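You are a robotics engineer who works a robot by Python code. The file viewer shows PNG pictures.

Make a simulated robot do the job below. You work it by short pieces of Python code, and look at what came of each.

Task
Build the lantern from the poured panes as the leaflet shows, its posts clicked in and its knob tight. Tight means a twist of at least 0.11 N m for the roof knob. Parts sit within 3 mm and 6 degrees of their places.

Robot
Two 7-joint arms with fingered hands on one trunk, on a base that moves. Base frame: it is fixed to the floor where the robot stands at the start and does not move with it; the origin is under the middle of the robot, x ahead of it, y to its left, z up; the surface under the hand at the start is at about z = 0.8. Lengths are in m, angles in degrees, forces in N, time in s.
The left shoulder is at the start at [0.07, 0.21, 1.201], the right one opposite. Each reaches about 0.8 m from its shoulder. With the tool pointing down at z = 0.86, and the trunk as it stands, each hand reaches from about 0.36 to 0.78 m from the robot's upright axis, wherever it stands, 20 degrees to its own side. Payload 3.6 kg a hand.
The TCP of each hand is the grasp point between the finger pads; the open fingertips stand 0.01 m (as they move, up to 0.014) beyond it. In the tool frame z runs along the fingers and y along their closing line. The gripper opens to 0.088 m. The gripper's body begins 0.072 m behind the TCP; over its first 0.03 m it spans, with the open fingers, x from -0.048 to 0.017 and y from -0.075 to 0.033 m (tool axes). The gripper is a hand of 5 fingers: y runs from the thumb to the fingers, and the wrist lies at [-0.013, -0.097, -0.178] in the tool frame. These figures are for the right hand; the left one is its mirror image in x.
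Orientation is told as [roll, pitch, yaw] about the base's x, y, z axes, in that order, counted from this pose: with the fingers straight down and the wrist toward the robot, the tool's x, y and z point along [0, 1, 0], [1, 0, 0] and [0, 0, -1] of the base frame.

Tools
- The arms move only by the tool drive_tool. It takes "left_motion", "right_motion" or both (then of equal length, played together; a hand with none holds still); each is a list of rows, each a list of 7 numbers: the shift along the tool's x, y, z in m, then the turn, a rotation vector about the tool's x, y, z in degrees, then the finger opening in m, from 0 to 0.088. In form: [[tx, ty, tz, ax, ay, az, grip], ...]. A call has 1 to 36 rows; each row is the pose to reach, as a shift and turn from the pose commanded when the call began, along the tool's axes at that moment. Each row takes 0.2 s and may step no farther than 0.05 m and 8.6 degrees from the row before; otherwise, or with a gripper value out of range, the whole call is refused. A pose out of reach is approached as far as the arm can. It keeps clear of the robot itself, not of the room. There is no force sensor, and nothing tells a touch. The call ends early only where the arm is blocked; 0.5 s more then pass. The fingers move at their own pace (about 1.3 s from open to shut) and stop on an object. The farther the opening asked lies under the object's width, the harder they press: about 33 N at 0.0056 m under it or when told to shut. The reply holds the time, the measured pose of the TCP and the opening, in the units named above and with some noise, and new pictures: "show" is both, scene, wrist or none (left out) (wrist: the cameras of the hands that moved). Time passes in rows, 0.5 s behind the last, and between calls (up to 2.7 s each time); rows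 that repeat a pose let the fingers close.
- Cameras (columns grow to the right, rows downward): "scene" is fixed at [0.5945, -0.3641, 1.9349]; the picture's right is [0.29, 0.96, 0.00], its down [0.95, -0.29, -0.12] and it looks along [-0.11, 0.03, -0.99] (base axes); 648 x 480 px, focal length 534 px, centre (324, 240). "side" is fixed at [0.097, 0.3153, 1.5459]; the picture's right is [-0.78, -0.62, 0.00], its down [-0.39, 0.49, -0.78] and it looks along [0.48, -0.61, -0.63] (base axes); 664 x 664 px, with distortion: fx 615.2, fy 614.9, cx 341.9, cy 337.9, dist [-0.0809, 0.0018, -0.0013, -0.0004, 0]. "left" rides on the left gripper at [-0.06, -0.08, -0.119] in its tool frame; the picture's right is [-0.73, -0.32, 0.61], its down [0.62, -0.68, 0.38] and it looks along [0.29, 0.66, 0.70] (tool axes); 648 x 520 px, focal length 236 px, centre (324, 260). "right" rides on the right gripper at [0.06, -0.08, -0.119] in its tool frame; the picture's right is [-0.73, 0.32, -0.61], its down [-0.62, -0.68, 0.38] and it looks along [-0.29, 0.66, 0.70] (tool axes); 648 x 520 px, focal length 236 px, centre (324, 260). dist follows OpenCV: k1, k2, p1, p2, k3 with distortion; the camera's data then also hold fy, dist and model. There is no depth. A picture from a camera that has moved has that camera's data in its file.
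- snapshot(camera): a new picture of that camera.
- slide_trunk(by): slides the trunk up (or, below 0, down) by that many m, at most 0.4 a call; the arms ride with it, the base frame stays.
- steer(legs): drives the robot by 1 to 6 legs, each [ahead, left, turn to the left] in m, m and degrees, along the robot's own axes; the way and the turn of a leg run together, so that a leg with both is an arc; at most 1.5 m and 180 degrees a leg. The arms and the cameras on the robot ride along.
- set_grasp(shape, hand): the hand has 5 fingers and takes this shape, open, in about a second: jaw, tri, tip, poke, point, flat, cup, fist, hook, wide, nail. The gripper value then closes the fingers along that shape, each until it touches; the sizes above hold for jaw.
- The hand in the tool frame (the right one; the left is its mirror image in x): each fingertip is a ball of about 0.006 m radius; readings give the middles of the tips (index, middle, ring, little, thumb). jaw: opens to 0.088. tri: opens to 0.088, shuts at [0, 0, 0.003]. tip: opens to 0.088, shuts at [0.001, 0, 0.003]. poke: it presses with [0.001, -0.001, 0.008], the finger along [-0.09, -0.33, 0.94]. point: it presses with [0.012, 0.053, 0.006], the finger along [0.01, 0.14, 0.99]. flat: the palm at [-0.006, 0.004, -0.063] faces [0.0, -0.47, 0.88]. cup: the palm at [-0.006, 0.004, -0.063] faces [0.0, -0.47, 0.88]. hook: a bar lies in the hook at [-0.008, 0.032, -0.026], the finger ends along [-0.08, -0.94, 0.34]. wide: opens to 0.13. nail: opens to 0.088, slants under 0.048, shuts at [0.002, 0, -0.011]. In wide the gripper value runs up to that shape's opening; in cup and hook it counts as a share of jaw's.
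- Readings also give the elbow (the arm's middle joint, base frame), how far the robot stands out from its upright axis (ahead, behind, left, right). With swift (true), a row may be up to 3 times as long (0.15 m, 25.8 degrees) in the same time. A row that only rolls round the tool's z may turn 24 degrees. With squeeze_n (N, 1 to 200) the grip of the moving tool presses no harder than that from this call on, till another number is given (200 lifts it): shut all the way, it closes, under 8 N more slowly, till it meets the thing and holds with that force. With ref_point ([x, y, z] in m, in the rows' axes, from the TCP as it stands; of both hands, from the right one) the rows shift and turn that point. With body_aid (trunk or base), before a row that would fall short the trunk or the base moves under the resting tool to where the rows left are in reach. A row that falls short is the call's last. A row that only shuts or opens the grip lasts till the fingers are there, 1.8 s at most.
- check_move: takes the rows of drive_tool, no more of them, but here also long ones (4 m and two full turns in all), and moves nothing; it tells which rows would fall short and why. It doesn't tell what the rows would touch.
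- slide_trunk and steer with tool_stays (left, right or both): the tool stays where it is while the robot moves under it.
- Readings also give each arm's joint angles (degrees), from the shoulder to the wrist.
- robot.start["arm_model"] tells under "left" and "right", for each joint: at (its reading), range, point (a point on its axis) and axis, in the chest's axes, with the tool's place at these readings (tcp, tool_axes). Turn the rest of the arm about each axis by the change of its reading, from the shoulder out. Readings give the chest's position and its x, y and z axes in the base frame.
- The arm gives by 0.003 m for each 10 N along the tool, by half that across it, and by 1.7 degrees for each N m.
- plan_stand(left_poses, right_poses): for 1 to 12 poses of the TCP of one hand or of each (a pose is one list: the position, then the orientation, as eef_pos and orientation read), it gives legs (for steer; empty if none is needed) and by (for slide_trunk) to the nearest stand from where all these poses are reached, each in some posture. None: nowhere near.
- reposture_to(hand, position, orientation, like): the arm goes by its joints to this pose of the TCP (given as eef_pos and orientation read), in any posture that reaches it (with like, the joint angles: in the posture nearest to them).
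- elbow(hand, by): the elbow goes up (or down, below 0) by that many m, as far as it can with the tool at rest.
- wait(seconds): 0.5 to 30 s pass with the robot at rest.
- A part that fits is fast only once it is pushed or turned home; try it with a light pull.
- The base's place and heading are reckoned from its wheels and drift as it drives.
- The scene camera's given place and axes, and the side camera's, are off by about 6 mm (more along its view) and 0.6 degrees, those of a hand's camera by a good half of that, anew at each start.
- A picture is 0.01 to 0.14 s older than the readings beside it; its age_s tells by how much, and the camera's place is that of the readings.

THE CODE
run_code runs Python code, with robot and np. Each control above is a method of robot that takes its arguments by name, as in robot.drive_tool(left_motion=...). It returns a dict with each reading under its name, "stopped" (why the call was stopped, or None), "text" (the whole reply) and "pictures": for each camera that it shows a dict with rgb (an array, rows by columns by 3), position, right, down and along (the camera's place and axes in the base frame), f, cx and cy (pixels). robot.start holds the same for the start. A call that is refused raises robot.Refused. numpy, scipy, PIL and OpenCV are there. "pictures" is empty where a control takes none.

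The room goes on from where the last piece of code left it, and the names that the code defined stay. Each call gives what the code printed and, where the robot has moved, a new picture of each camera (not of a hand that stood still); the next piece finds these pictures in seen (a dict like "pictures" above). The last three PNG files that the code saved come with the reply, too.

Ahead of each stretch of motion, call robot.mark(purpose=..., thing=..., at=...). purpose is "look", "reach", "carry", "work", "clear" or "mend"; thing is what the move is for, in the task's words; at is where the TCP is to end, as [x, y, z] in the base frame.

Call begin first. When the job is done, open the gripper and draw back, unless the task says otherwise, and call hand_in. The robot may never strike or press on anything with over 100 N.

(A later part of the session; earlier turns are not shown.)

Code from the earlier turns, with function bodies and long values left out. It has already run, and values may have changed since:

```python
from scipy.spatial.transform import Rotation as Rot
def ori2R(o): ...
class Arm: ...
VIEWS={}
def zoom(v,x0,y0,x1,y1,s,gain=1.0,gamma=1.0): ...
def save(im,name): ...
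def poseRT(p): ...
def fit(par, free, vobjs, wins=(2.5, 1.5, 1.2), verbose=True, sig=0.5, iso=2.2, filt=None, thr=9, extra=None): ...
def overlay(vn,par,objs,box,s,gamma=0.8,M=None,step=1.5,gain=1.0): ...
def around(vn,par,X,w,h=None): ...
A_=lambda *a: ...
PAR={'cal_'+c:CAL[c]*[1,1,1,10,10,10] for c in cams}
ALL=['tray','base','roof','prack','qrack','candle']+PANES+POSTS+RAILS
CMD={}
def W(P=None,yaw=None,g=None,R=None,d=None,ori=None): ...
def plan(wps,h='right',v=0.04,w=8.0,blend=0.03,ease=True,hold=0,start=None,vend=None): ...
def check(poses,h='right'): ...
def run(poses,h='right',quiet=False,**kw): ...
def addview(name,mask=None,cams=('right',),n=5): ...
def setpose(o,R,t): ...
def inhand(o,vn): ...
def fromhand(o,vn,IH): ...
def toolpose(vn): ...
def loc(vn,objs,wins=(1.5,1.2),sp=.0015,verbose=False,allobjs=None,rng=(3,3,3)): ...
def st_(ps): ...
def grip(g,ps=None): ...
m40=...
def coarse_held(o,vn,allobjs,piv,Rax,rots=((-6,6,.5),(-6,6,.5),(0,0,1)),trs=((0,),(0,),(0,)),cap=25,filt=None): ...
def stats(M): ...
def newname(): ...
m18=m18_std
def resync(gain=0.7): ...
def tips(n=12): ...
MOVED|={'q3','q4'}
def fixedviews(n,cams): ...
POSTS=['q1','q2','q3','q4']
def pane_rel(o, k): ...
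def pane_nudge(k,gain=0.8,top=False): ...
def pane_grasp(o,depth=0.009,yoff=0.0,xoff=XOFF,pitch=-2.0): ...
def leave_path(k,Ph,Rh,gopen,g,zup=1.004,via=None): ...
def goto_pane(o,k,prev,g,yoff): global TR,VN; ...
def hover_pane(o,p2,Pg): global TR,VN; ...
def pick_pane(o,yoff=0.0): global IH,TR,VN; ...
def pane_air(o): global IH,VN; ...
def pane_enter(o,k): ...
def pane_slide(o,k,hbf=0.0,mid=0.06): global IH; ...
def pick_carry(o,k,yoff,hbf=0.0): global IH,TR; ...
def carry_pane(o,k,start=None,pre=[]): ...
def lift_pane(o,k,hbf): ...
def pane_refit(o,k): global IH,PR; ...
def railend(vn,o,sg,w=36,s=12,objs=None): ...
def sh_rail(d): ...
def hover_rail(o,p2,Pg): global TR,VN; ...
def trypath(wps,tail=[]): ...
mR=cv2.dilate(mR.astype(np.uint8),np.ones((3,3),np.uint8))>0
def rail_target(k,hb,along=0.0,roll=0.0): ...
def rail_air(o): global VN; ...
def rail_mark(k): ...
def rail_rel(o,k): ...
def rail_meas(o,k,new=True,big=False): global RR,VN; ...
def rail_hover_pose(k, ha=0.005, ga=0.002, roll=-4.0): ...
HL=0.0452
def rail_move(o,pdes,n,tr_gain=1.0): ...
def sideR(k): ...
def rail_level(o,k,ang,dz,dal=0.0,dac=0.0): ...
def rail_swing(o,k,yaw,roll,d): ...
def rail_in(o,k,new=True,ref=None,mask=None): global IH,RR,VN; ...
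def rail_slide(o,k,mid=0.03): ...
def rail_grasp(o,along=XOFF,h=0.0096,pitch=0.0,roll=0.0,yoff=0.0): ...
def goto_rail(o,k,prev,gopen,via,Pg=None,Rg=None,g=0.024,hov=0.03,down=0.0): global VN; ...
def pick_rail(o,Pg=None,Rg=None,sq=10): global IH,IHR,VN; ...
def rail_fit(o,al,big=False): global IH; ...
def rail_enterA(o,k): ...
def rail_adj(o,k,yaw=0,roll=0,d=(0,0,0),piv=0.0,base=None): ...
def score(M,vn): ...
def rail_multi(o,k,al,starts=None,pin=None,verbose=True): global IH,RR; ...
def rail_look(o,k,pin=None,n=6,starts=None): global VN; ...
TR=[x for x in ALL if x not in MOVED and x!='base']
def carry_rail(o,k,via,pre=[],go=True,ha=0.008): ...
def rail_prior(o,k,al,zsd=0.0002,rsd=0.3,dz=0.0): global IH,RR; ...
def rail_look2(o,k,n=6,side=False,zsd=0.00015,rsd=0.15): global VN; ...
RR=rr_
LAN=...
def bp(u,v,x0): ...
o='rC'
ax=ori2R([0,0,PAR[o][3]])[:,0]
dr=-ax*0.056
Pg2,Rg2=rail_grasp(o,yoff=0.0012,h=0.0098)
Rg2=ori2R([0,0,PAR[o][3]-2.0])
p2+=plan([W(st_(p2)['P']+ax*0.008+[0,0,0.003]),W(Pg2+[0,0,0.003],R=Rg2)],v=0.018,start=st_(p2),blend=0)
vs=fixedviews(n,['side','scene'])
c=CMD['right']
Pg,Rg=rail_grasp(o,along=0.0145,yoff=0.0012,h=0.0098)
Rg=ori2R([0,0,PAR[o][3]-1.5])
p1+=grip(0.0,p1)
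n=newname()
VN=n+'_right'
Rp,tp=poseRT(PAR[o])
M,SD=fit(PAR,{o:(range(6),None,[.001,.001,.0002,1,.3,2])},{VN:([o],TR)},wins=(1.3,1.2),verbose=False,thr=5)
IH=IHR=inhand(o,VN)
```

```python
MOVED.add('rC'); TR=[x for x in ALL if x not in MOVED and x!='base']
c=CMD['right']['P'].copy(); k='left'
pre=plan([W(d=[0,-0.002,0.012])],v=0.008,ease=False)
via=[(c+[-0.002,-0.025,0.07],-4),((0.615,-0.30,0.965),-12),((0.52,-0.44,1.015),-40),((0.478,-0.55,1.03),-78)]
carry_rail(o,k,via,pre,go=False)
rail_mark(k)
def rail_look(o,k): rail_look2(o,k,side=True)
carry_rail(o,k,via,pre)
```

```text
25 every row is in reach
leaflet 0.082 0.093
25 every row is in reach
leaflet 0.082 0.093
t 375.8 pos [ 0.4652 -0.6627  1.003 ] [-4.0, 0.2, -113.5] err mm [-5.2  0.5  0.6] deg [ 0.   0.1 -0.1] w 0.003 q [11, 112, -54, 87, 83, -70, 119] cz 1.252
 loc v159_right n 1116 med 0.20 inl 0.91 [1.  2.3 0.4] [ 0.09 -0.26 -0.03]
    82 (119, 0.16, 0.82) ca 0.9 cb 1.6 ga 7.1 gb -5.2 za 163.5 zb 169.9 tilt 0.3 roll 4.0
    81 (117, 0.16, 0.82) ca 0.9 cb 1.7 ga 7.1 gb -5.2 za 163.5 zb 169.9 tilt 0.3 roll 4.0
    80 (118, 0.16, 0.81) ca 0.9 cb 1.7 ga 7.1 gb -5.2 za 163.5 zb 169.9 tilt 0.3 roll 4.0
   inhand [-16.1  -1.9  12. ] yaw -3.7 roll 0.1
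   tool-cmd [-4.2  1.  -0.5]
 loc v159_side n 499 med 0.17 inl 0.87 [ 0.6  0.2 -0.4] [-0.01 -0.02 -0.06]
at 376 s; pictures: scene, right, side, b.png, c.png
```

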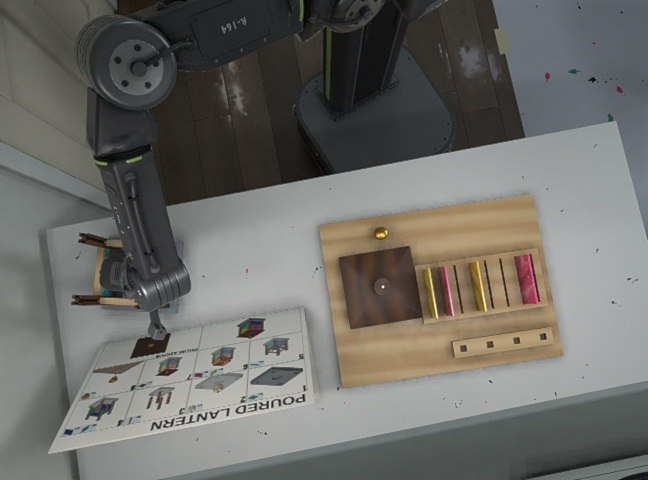

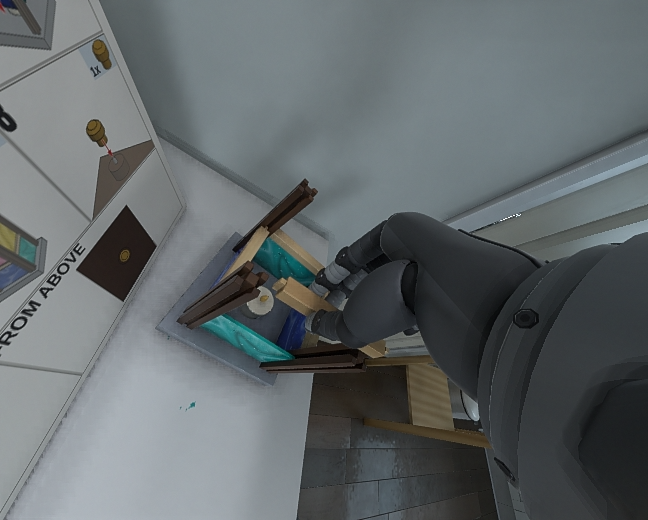

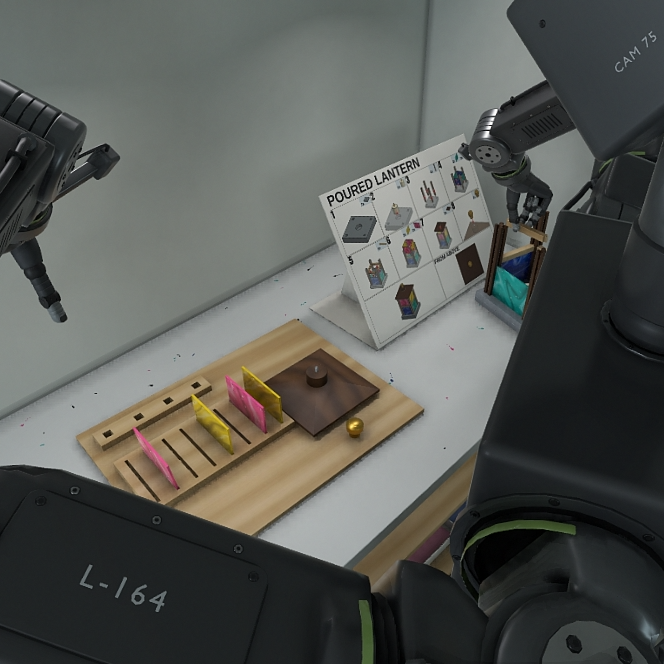

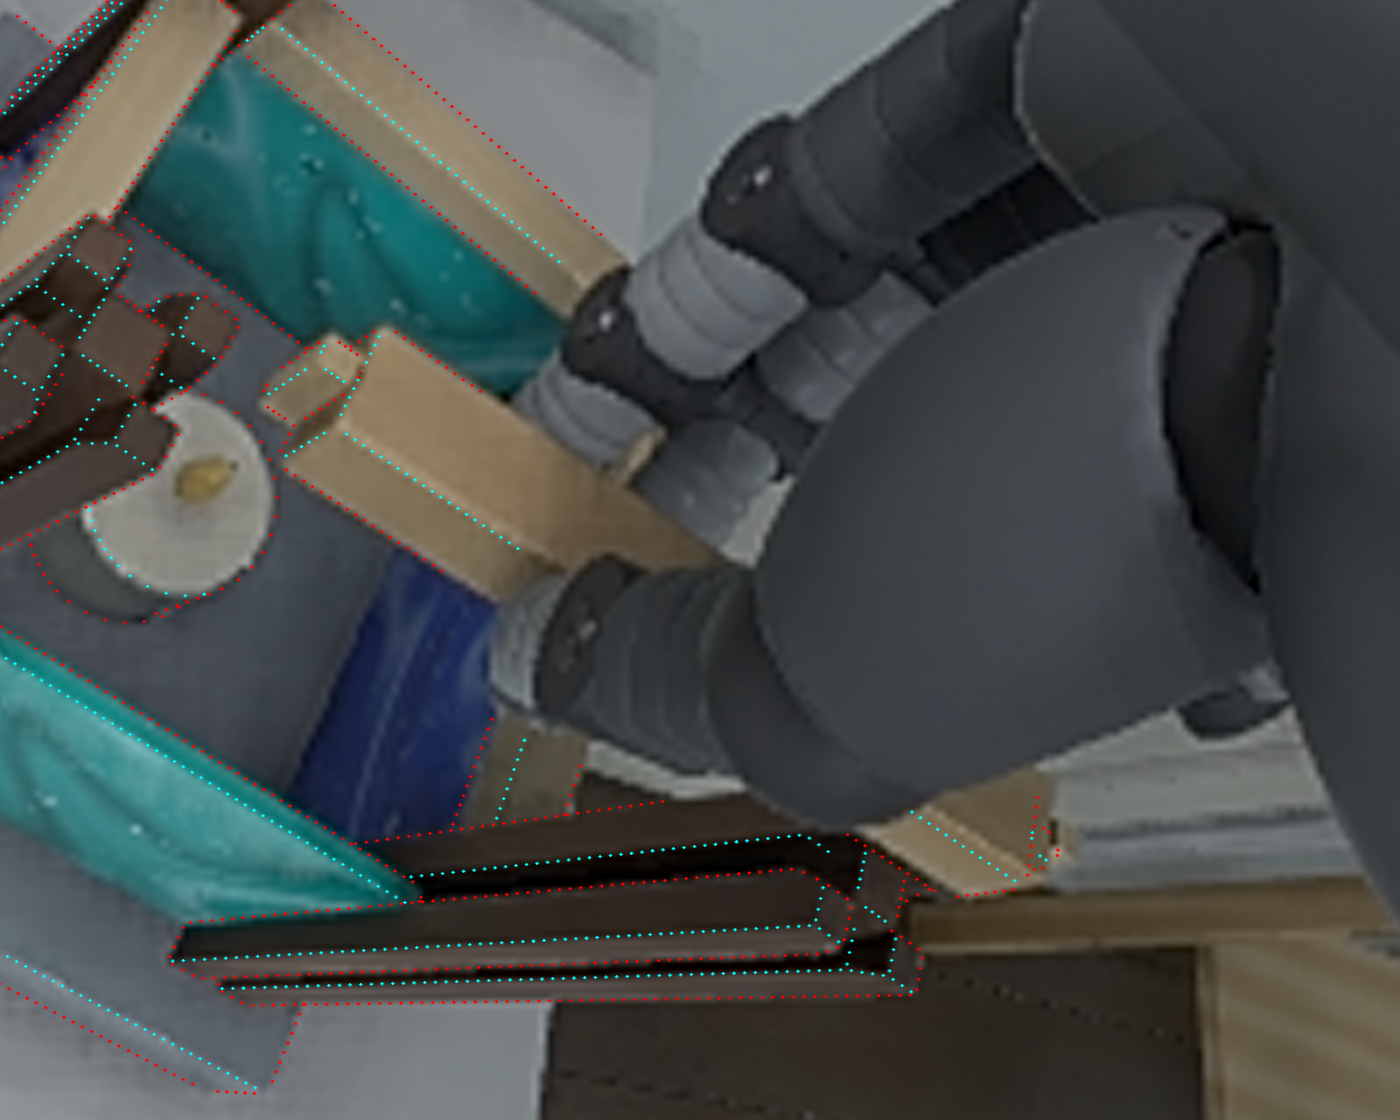

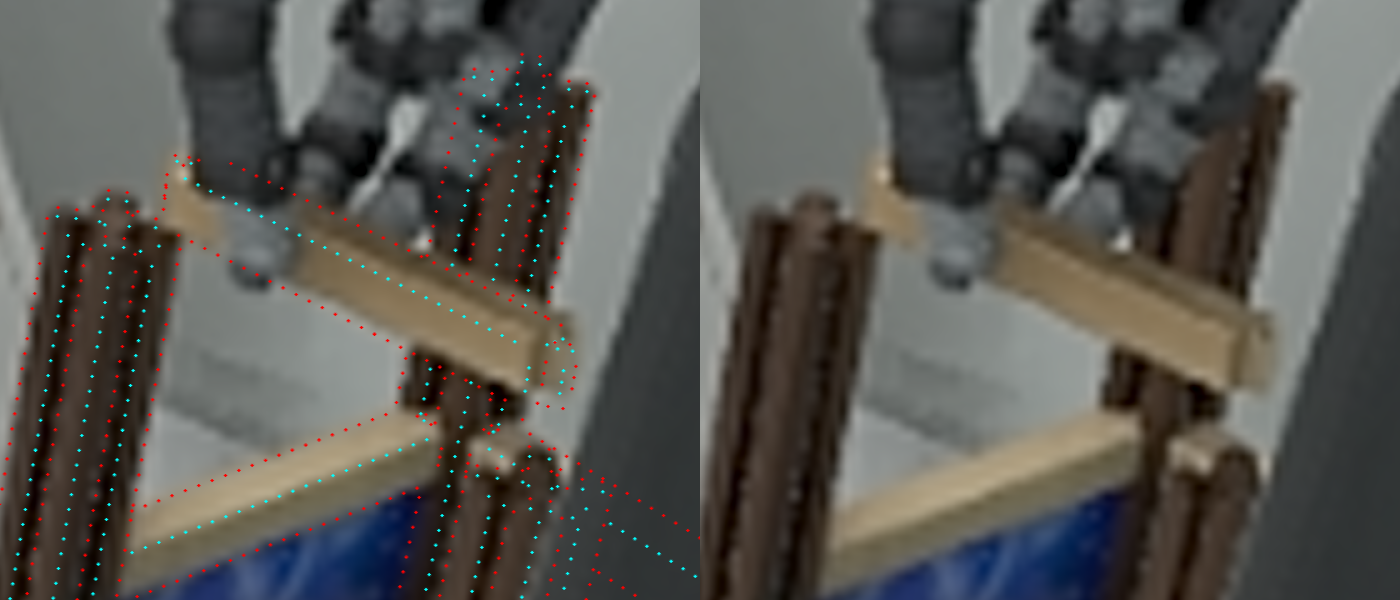

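```python
def rail_two(o,k,new=True,n=8):
    global VN,IH,RR,VSD
    if new:
        nm=newname(); addview(nm,mR,('right','side'),n=n); VN=nm+'_right'; VSD=fixedviews(nm,['side'])[0]
        fromhand(o,VN,IH); loc(VN,['base']+POSTS,allobjs=LAN+[o]); fromhand(o,VN,IH); loc(VSD,['base']+POSTS,allobjs=LAN+[o])
    p0=PAR[o].copy(); res=[]; Pt,Rt=toolpose(VN); Rp0,tp0=poseRT(p0); piv=Pt+Rt@A_(0,0,.004)
    for dy,yw,rl in [(0,0,0),(-1.2,0,0),(1.2,0,0),(0,1.5,0),(0,-1.5,0),(0,0,2),(0,0,-2),(0,1.5,2),(0,-1.5,-2),(0,1.5,-2),(0,-1.5,2)]:
        D=Rot.from_rotvec(Rp0@np.radians([rl,0,yw])).as_matrix(); setpose(o,D@Rp0,D@(tp0-piv)+piv+Rp0@A_(0,dy,0)*1e-3)
        M,SD=fit(PAR,{o:(range(6),None,[.002,.002,.002,3,3,1])},{VN:([o],LAN+[o]),VSD:([o],LAN+[o])},wins=(2,1.5,1.2,1.2),verbose=False,thr=5,iso=1.5)
        res.append((score(M,VN)+score(M,VSD),PAR[o].copy(),stats(M),rail_rel(o,k)))
    res.sort(key=lambda r:-r[0])
    for r in res[:4]: print('    %.0f'%r[0],list(r[2].values()),' '.join('%s %.1f'%kv for kv in r[3].items()))
    PAR[o]=res[0][1]; RR=res[0][3]; IH=inhand(o,VN); print('   inhand',np.round(IH[1]*1000,1),'yaw %.1f roll %.1f'%(np.degrees(IH[0][1,1]),np.degrees(IH[0][0,2])),'tool-cmd',np.round((Pt-CMD['right']['P'])*1000,1))
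    save(overlay(VN,PAR,LAN+[o],(235,230,435,390),7),'b.png'); bd=around(VSD,PAR,PAR[o][:3],70,60)
    save(np.hstack([overlay(VSD,PAR,LAN+[o],bd,10),zoom(VIEWS[VSD],*bd,10,gamma=0.8)]),'c.png')
VSD='v159_side'; rail_two(o,k,new=False)
```

```text
161 [(141, 0.17, 0.88), (98, 0.27, 0.81)] ca 0.5 cb 1.6 ga 7.1 gb -4.9 za 163.8 zb 173.5 tilt 0.5 roll 6.1
    161 [(140, 0.17, 0.89), (98, 0.25, 0.78)] ca 0.6 cb 1.6 ga 7.2 gb -5.0 za 163.5 zb 173.5 tilt 0.6 roll 6.3
    158 [(138, 0.16, 0.86), (98, 0.26, 0.8)] ca 0.7 cb 1.6 ga 7.3 gb -5.0 za 163.3 zb 173.5 tilt 0.7 roll 6.5
    157 [(136, 0.12, 0.79), (99, 0.23, 0.82)] ca 0.2 cb 1.5 ga 6.9 gb -4.8 za 164.4 zb 172.9 tilt 0.4 roll 5.4
   inhand [-16.1  -2.2  10.1] yaw -3.9 roll 2.2 tool-cmd [-4.2  1.  -0.5]
at 376 s; pictures: b.png, c.png
```

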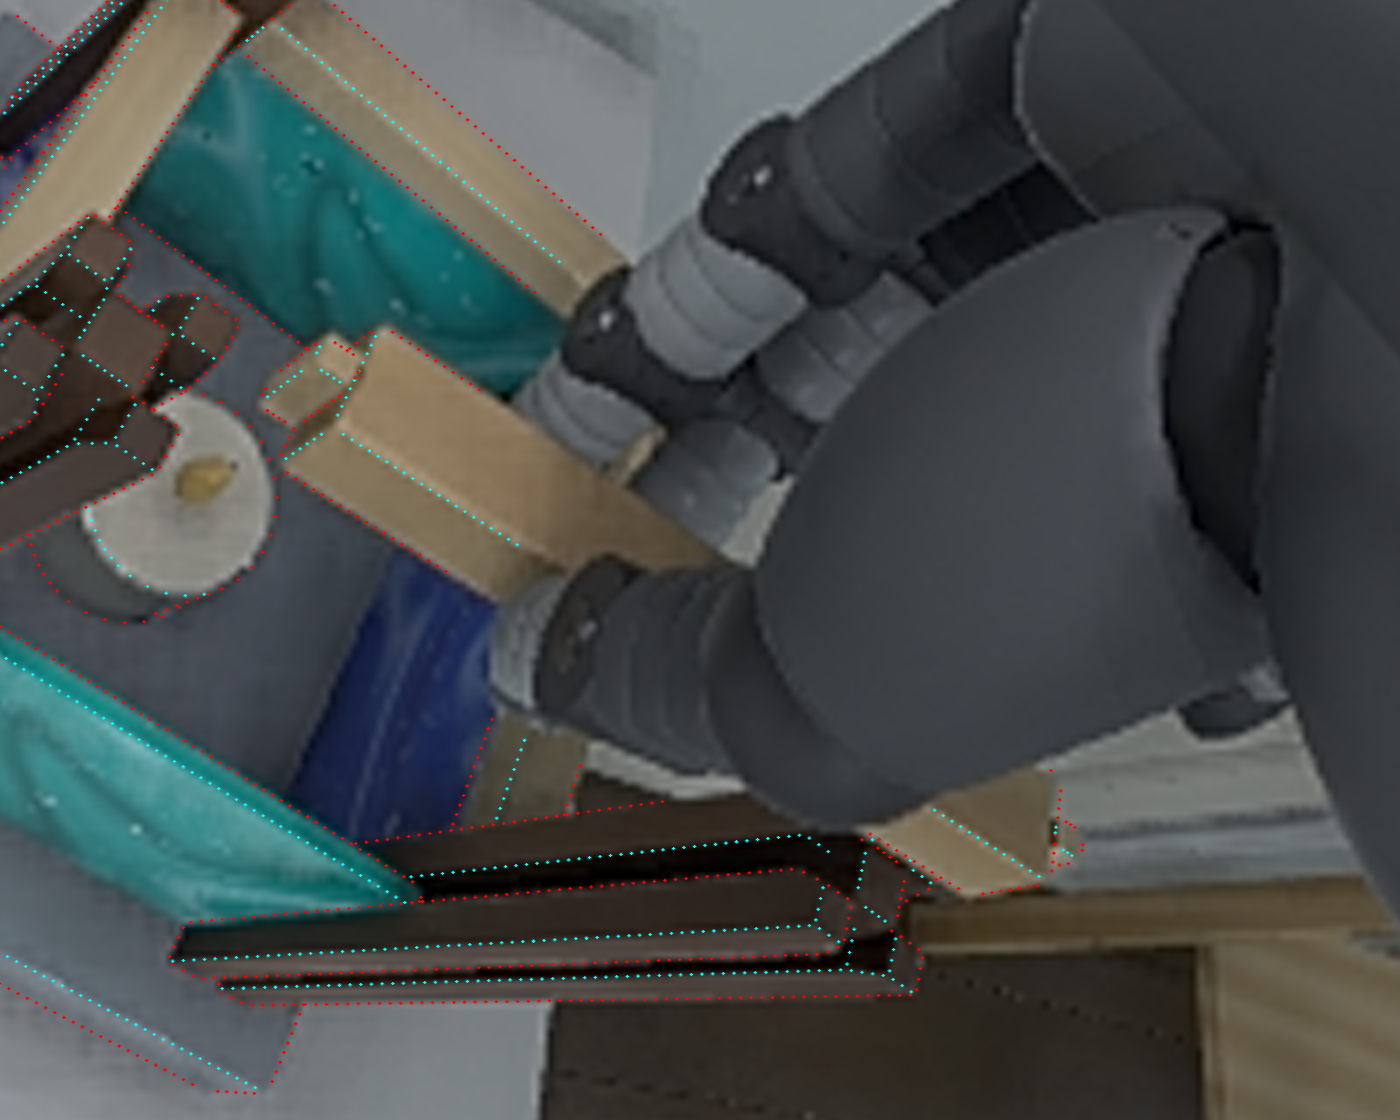

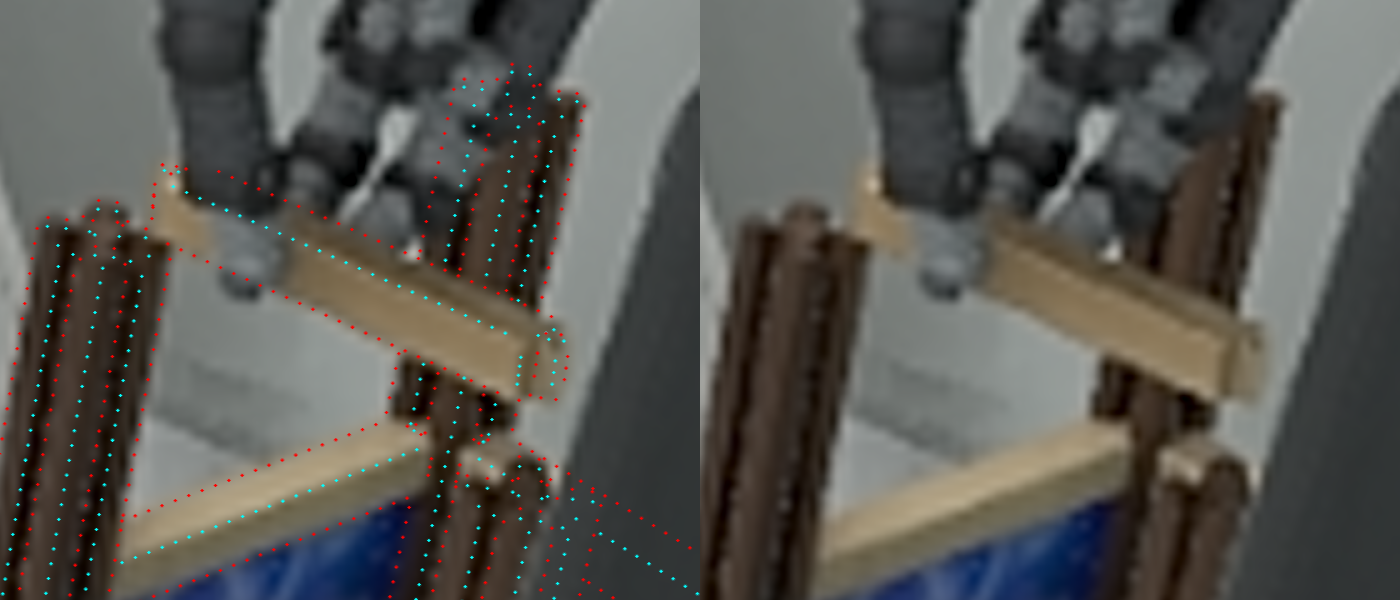

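```python
w1=rail_swing(o,k,-0.6,1.5,(-0.4,5.6,-5.0))
run(plan([w1],v=0.004,w=1.5,ease=False)); rail_two(o,k)
```

```text
t 376.6 pos [ 0.4711 -0.6631  0.9968] [-2.2, 0.5, -114.1] err mm [-4.5  1.3  0.1] deg [ 0.1 -0.3 -0.1] w 0.0033 q [11, 111, -54, 86, 82, -69, 121] cz 1.252
 loc v160_right n 1075 med 0.19 inl 0.92 [0.8 2.4 1.7] [ 0.15 -0.09 -0.07]
 loc v160_side n 485 med 0.16 inl 0.89 [ 0.7  0.3 -0.5] [-0.01 -0.02 -0.06]
    146 [(126, 0.22, 0.85), (92, 0.18, 0.83)] ca -2.2 cb 0.1 ga 2.0 gb -0.1 za 160.1 zb 166.4 tilt 0.4 roll 4.0
    144 [(128, 0.16, 0.82), (92, 0.18, 0.74)] ca -2.2 cb 2.8 ga 1.8 gb 0.1 za 159.8 zb 165.0 tilt 0.2 roll 3.3
    140 [(128, 0.18, 0.8), (92, 0.19, 0.75)] ca -2.2 cb 2.8 ga 1.8 gb 0.1 za 159.9 zb 164.8 tilt 0.2 roll 3.1
    130 [(117, 0.19, 0.81), (88, 0.24, 0.8)] ca -1.5 cb -0.9 ga 1.1 gb 0.9 za 158.9 zb 167.2 tilt 0.3 roll 5.2
   inhand [-16.8  -3.5   8.8] yaw -5.3 roll 1.7 tool-cmd [-4.3  1.  -1.2]
at 377 s; pictures: scene, right, side, b.png, c.png
```

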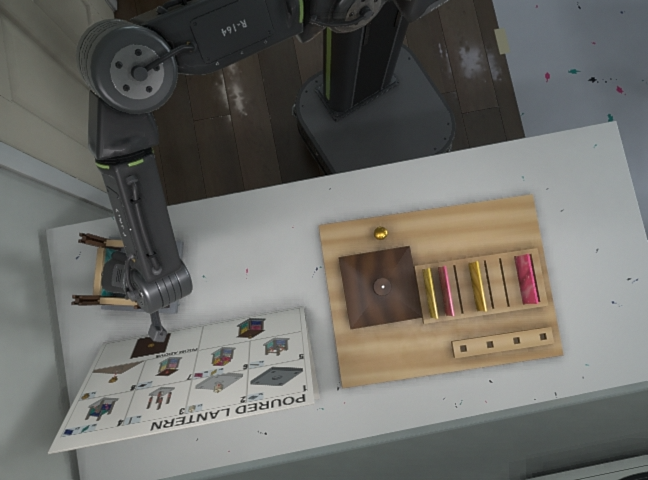

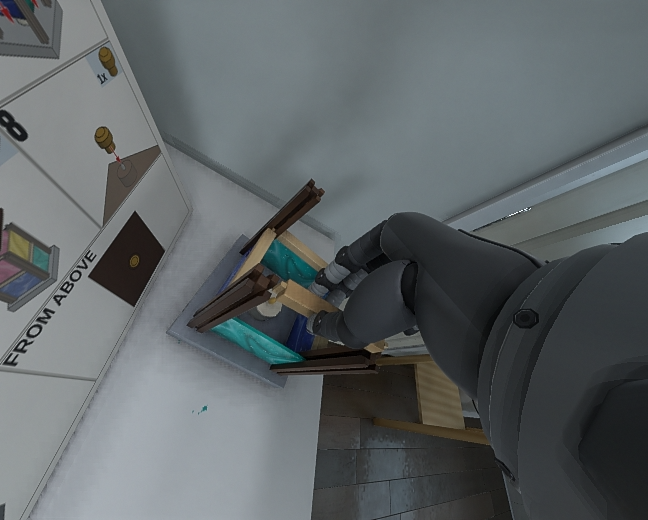

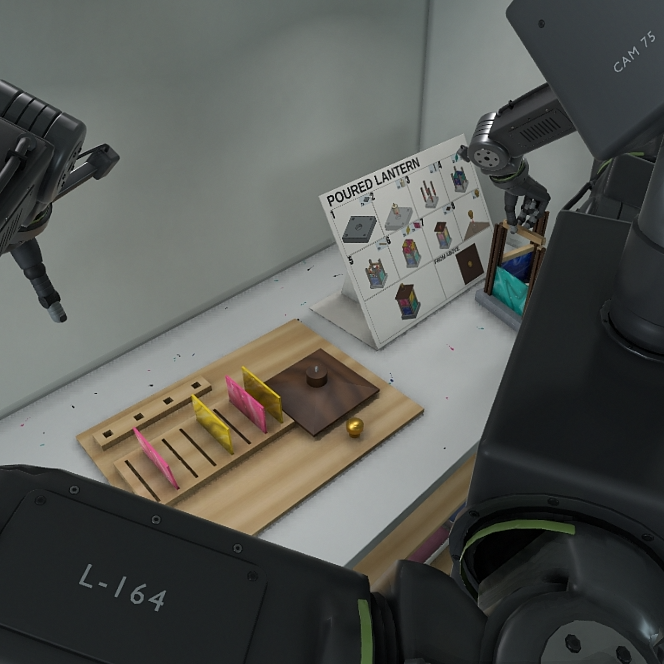

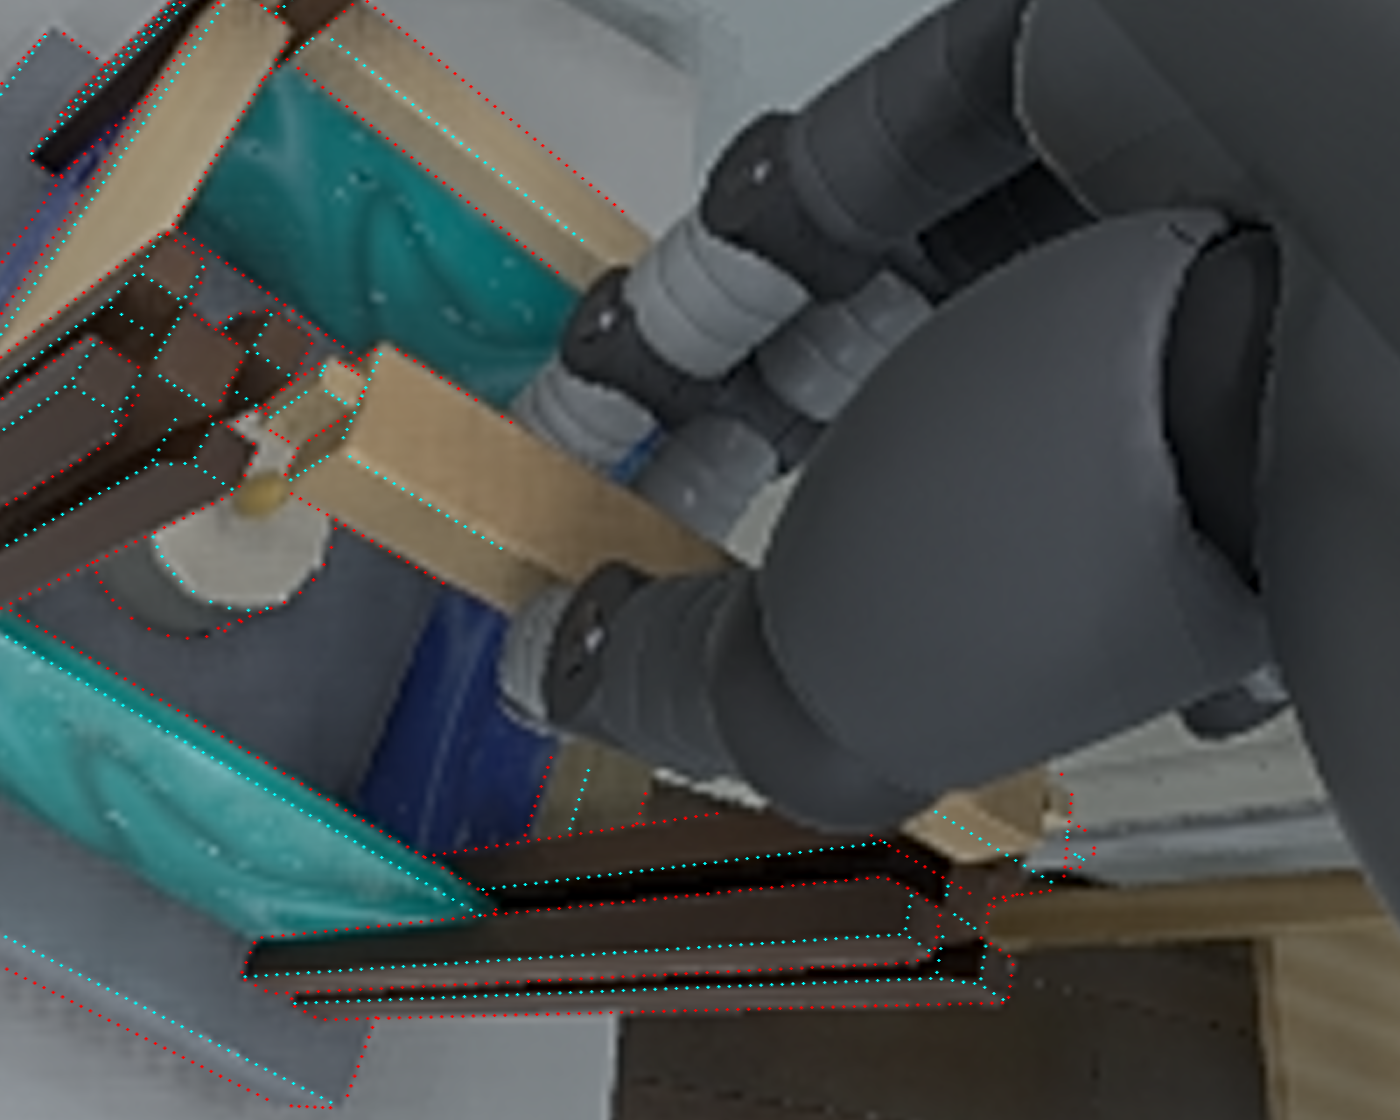

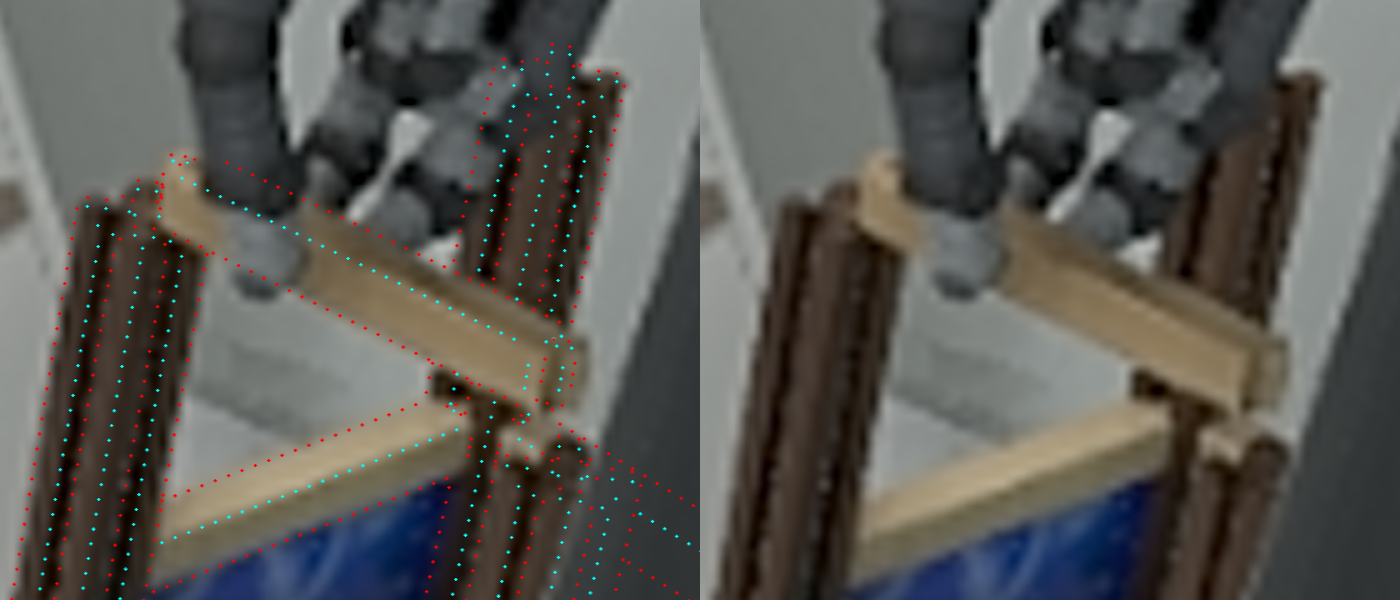

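```python
Pt,Rt=toolpose(VN); Rp0,tp0=poseRT(PAR[o]); A0=tp0+Rp0@A_(0,HL,0.004); D=Rot.from_rotvec(Rp0@np.radians([0.8,0,3.0])).as_matrix(); setpose(o,D@Rp0,D@(tp0-A0)+A0)
rail_two(o,k,new=False); print(np.round(tips(8)*1000,1).tolist())
```

```text
153 [(145, 0.2, 0.77), (94, 0.18, 0.83)] ca -2.4 cb 4.6 ga 1.6 gb 0.4 za 160.0 zb 163.6 tilt 0.3 roll 2.3
    152 [(144, 0.2, 0.77), (97, 0.18, 0.8)] ca -2.4 cb 4.6 ga 1.6 gb 0.4 za 159.9 zb 163.6 tilt 0.4 roll 2.4
    152 [(146, 0.22, 0.77), (95, 0.18, 0.82)] ca -2.5 cb 4.7 ga 1.7 gb 0.4 za 160.1 zb 163.5 tilt 0.3 roll 2.2
    151 [(144, 0.2, 0.76), (96, 0.18, 0.81)] ca -2.4 cb 4.6 ga 1.6 gb 0.4 za 160.0 zb 163.6 tilt 0.3 roll 2.3
   inhand [-16.1  -1.4  10.2] yaw -8.3 roll 0.0 tool-cmd [-4.3  1.  -1.2]
[[4.1, 5.4, 4.8], [-10.8, 7.3, 4.5], [-23.9, -2.7, -53.5], [-34.0, -4.7, -57.3], [-5.6, -12.7, 4.5]]
at 377 s; pictures: scene, side, b.png, c.png
```

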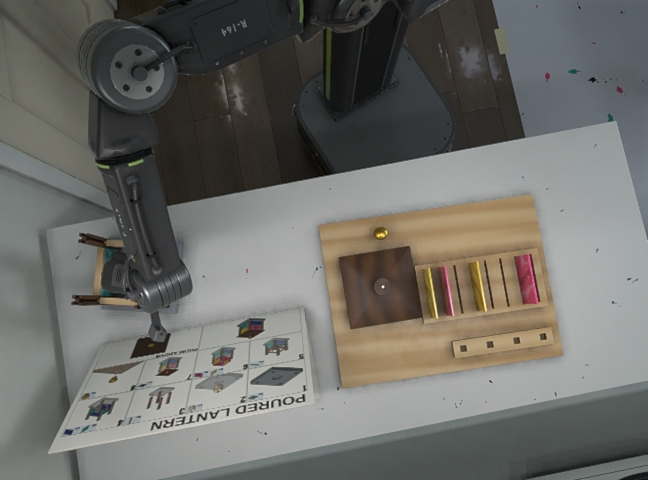

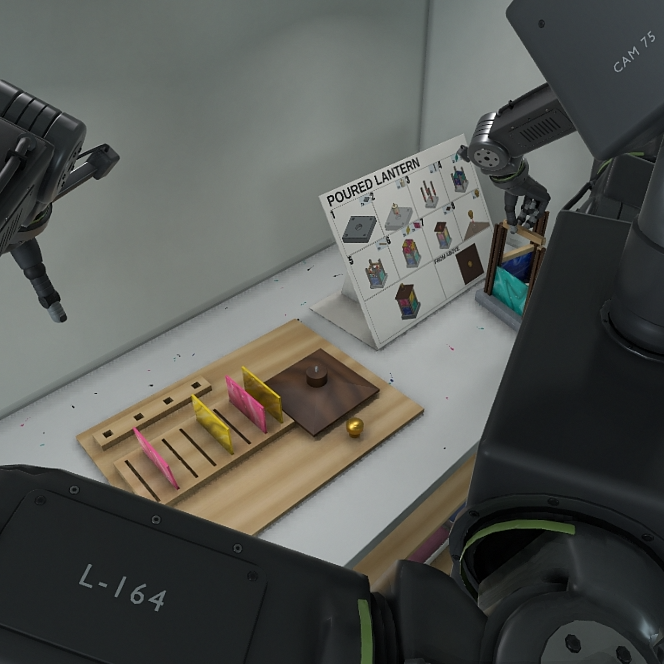

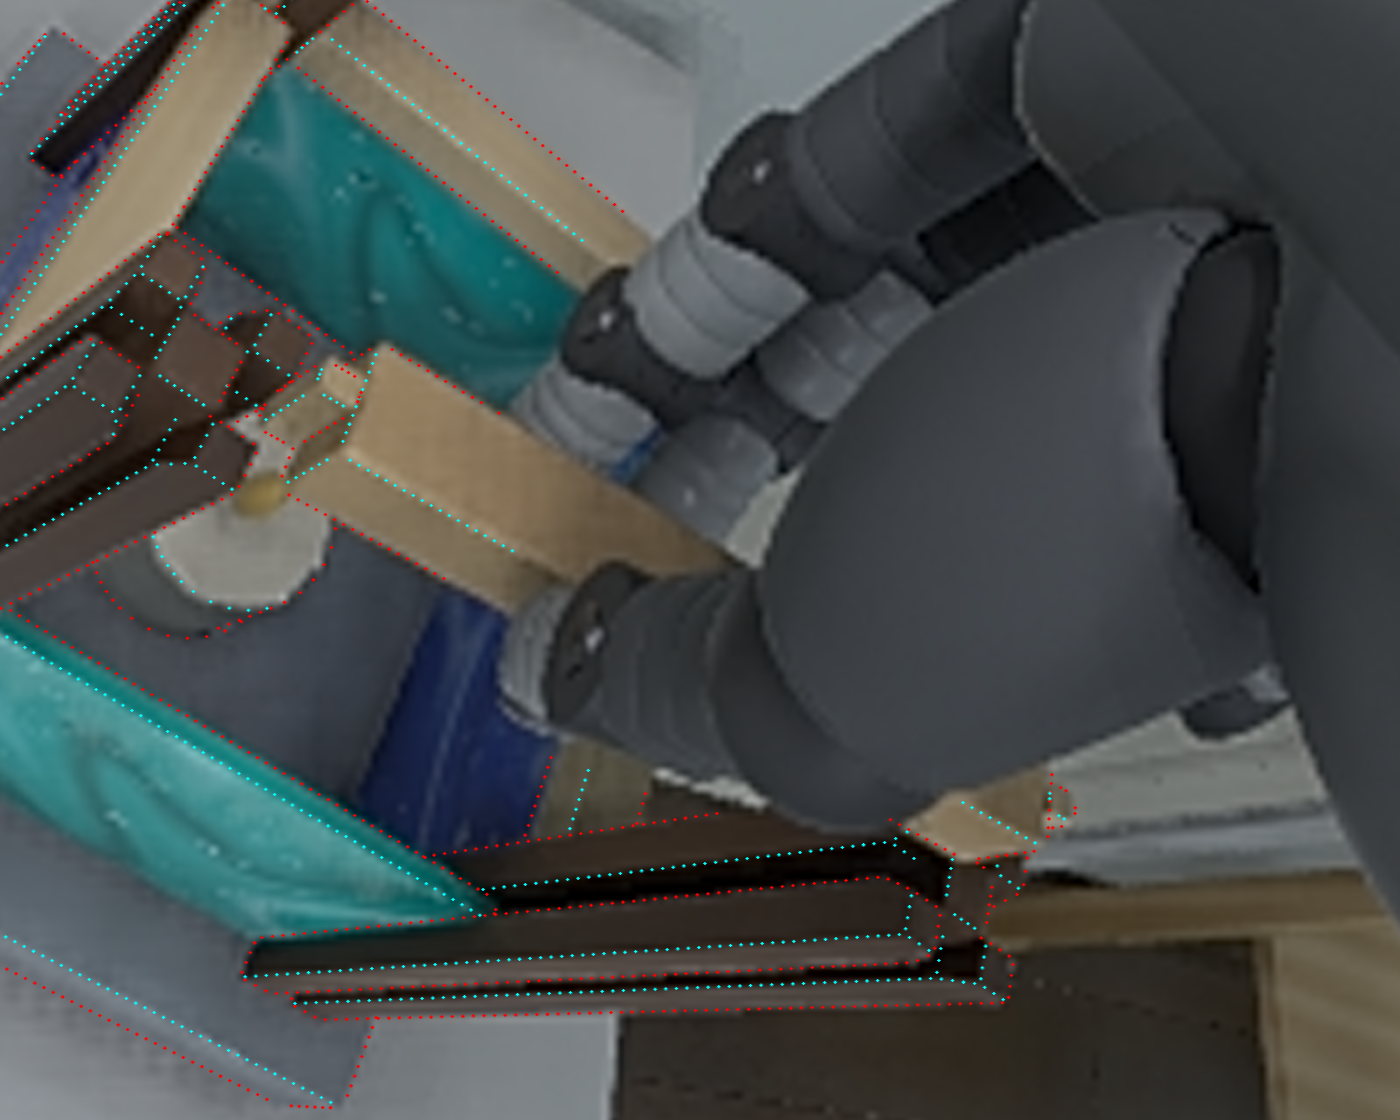

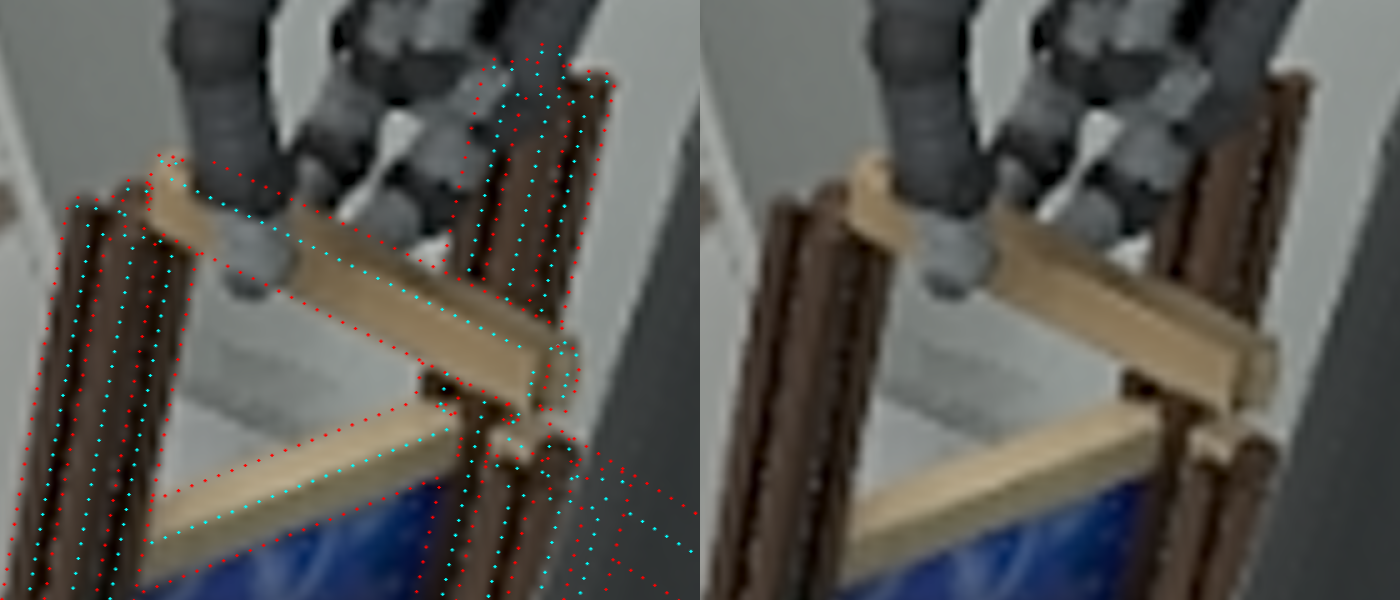

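```python
w1=rail_swing(o,k,-4.1,-1.5,(2.2,0.3,-1.5))
run(plan([w1],v=0.003,w=2.0,ease=False)); rail_two(o,k)
```

```text
t 377.8 pos [ 0.4728 -0.6641  0.9941] [-3.9, 0.1, -118.3] err mm [-2.8  0.8 -1.8] deg [-0.1 -0.  -0.2] w 0.0033 q [6, 110, -50, 83, 85, -72, 122] cz 1.2514
 loc v161_right n 1113 med 0.21 inl 0.88 [1.1 2.3 1.7] [ 0.1  -0.2  -0.09]
 loc v161_side n 476 med 0.16 inl 0.88 [ 0.6  0.3 -0.6] [-0.01 -0.02 -0.06]
    155 [(133, 0.17, 0.82), (93, 0.2, 0.87)] ca -0.1 cb -0.6 ga 1.7 gb 0.2 za 156.7 zb 163.5 tilt 0.5 roll 4.3
    154 [(135, 0.18, 0.81), (93, 0.21, 0.88)] ca -0.2 cb -0.6 ga 1.7 gb 0.2 za 156.8 zb 163.5 tilt 0.5 roll 4.2
    154 [(133, 0.17, 0.83), (95, 0.23, 0.85)] ca -0.1 cb -0.5 ga 1.8 gb 0.2 za 156.7 zb 163.5 tilt 0.5 roll 4.3
    154 [(135, 0.18, 0.82), (95, 0.22, 0.85)] ca -0.1 cb -0.6 ga 1.7 gb 0.2 za 156.8 zb 163.4 tilt 0.5 roll 4.2
   inhand [-16.2  -1.2  10.5] yaw -7.7 roll 0.4 tool-cmd [-4.3  1.8 -2.1]
at 378 s; pictures: scene, right, side, b.png, c.png
```

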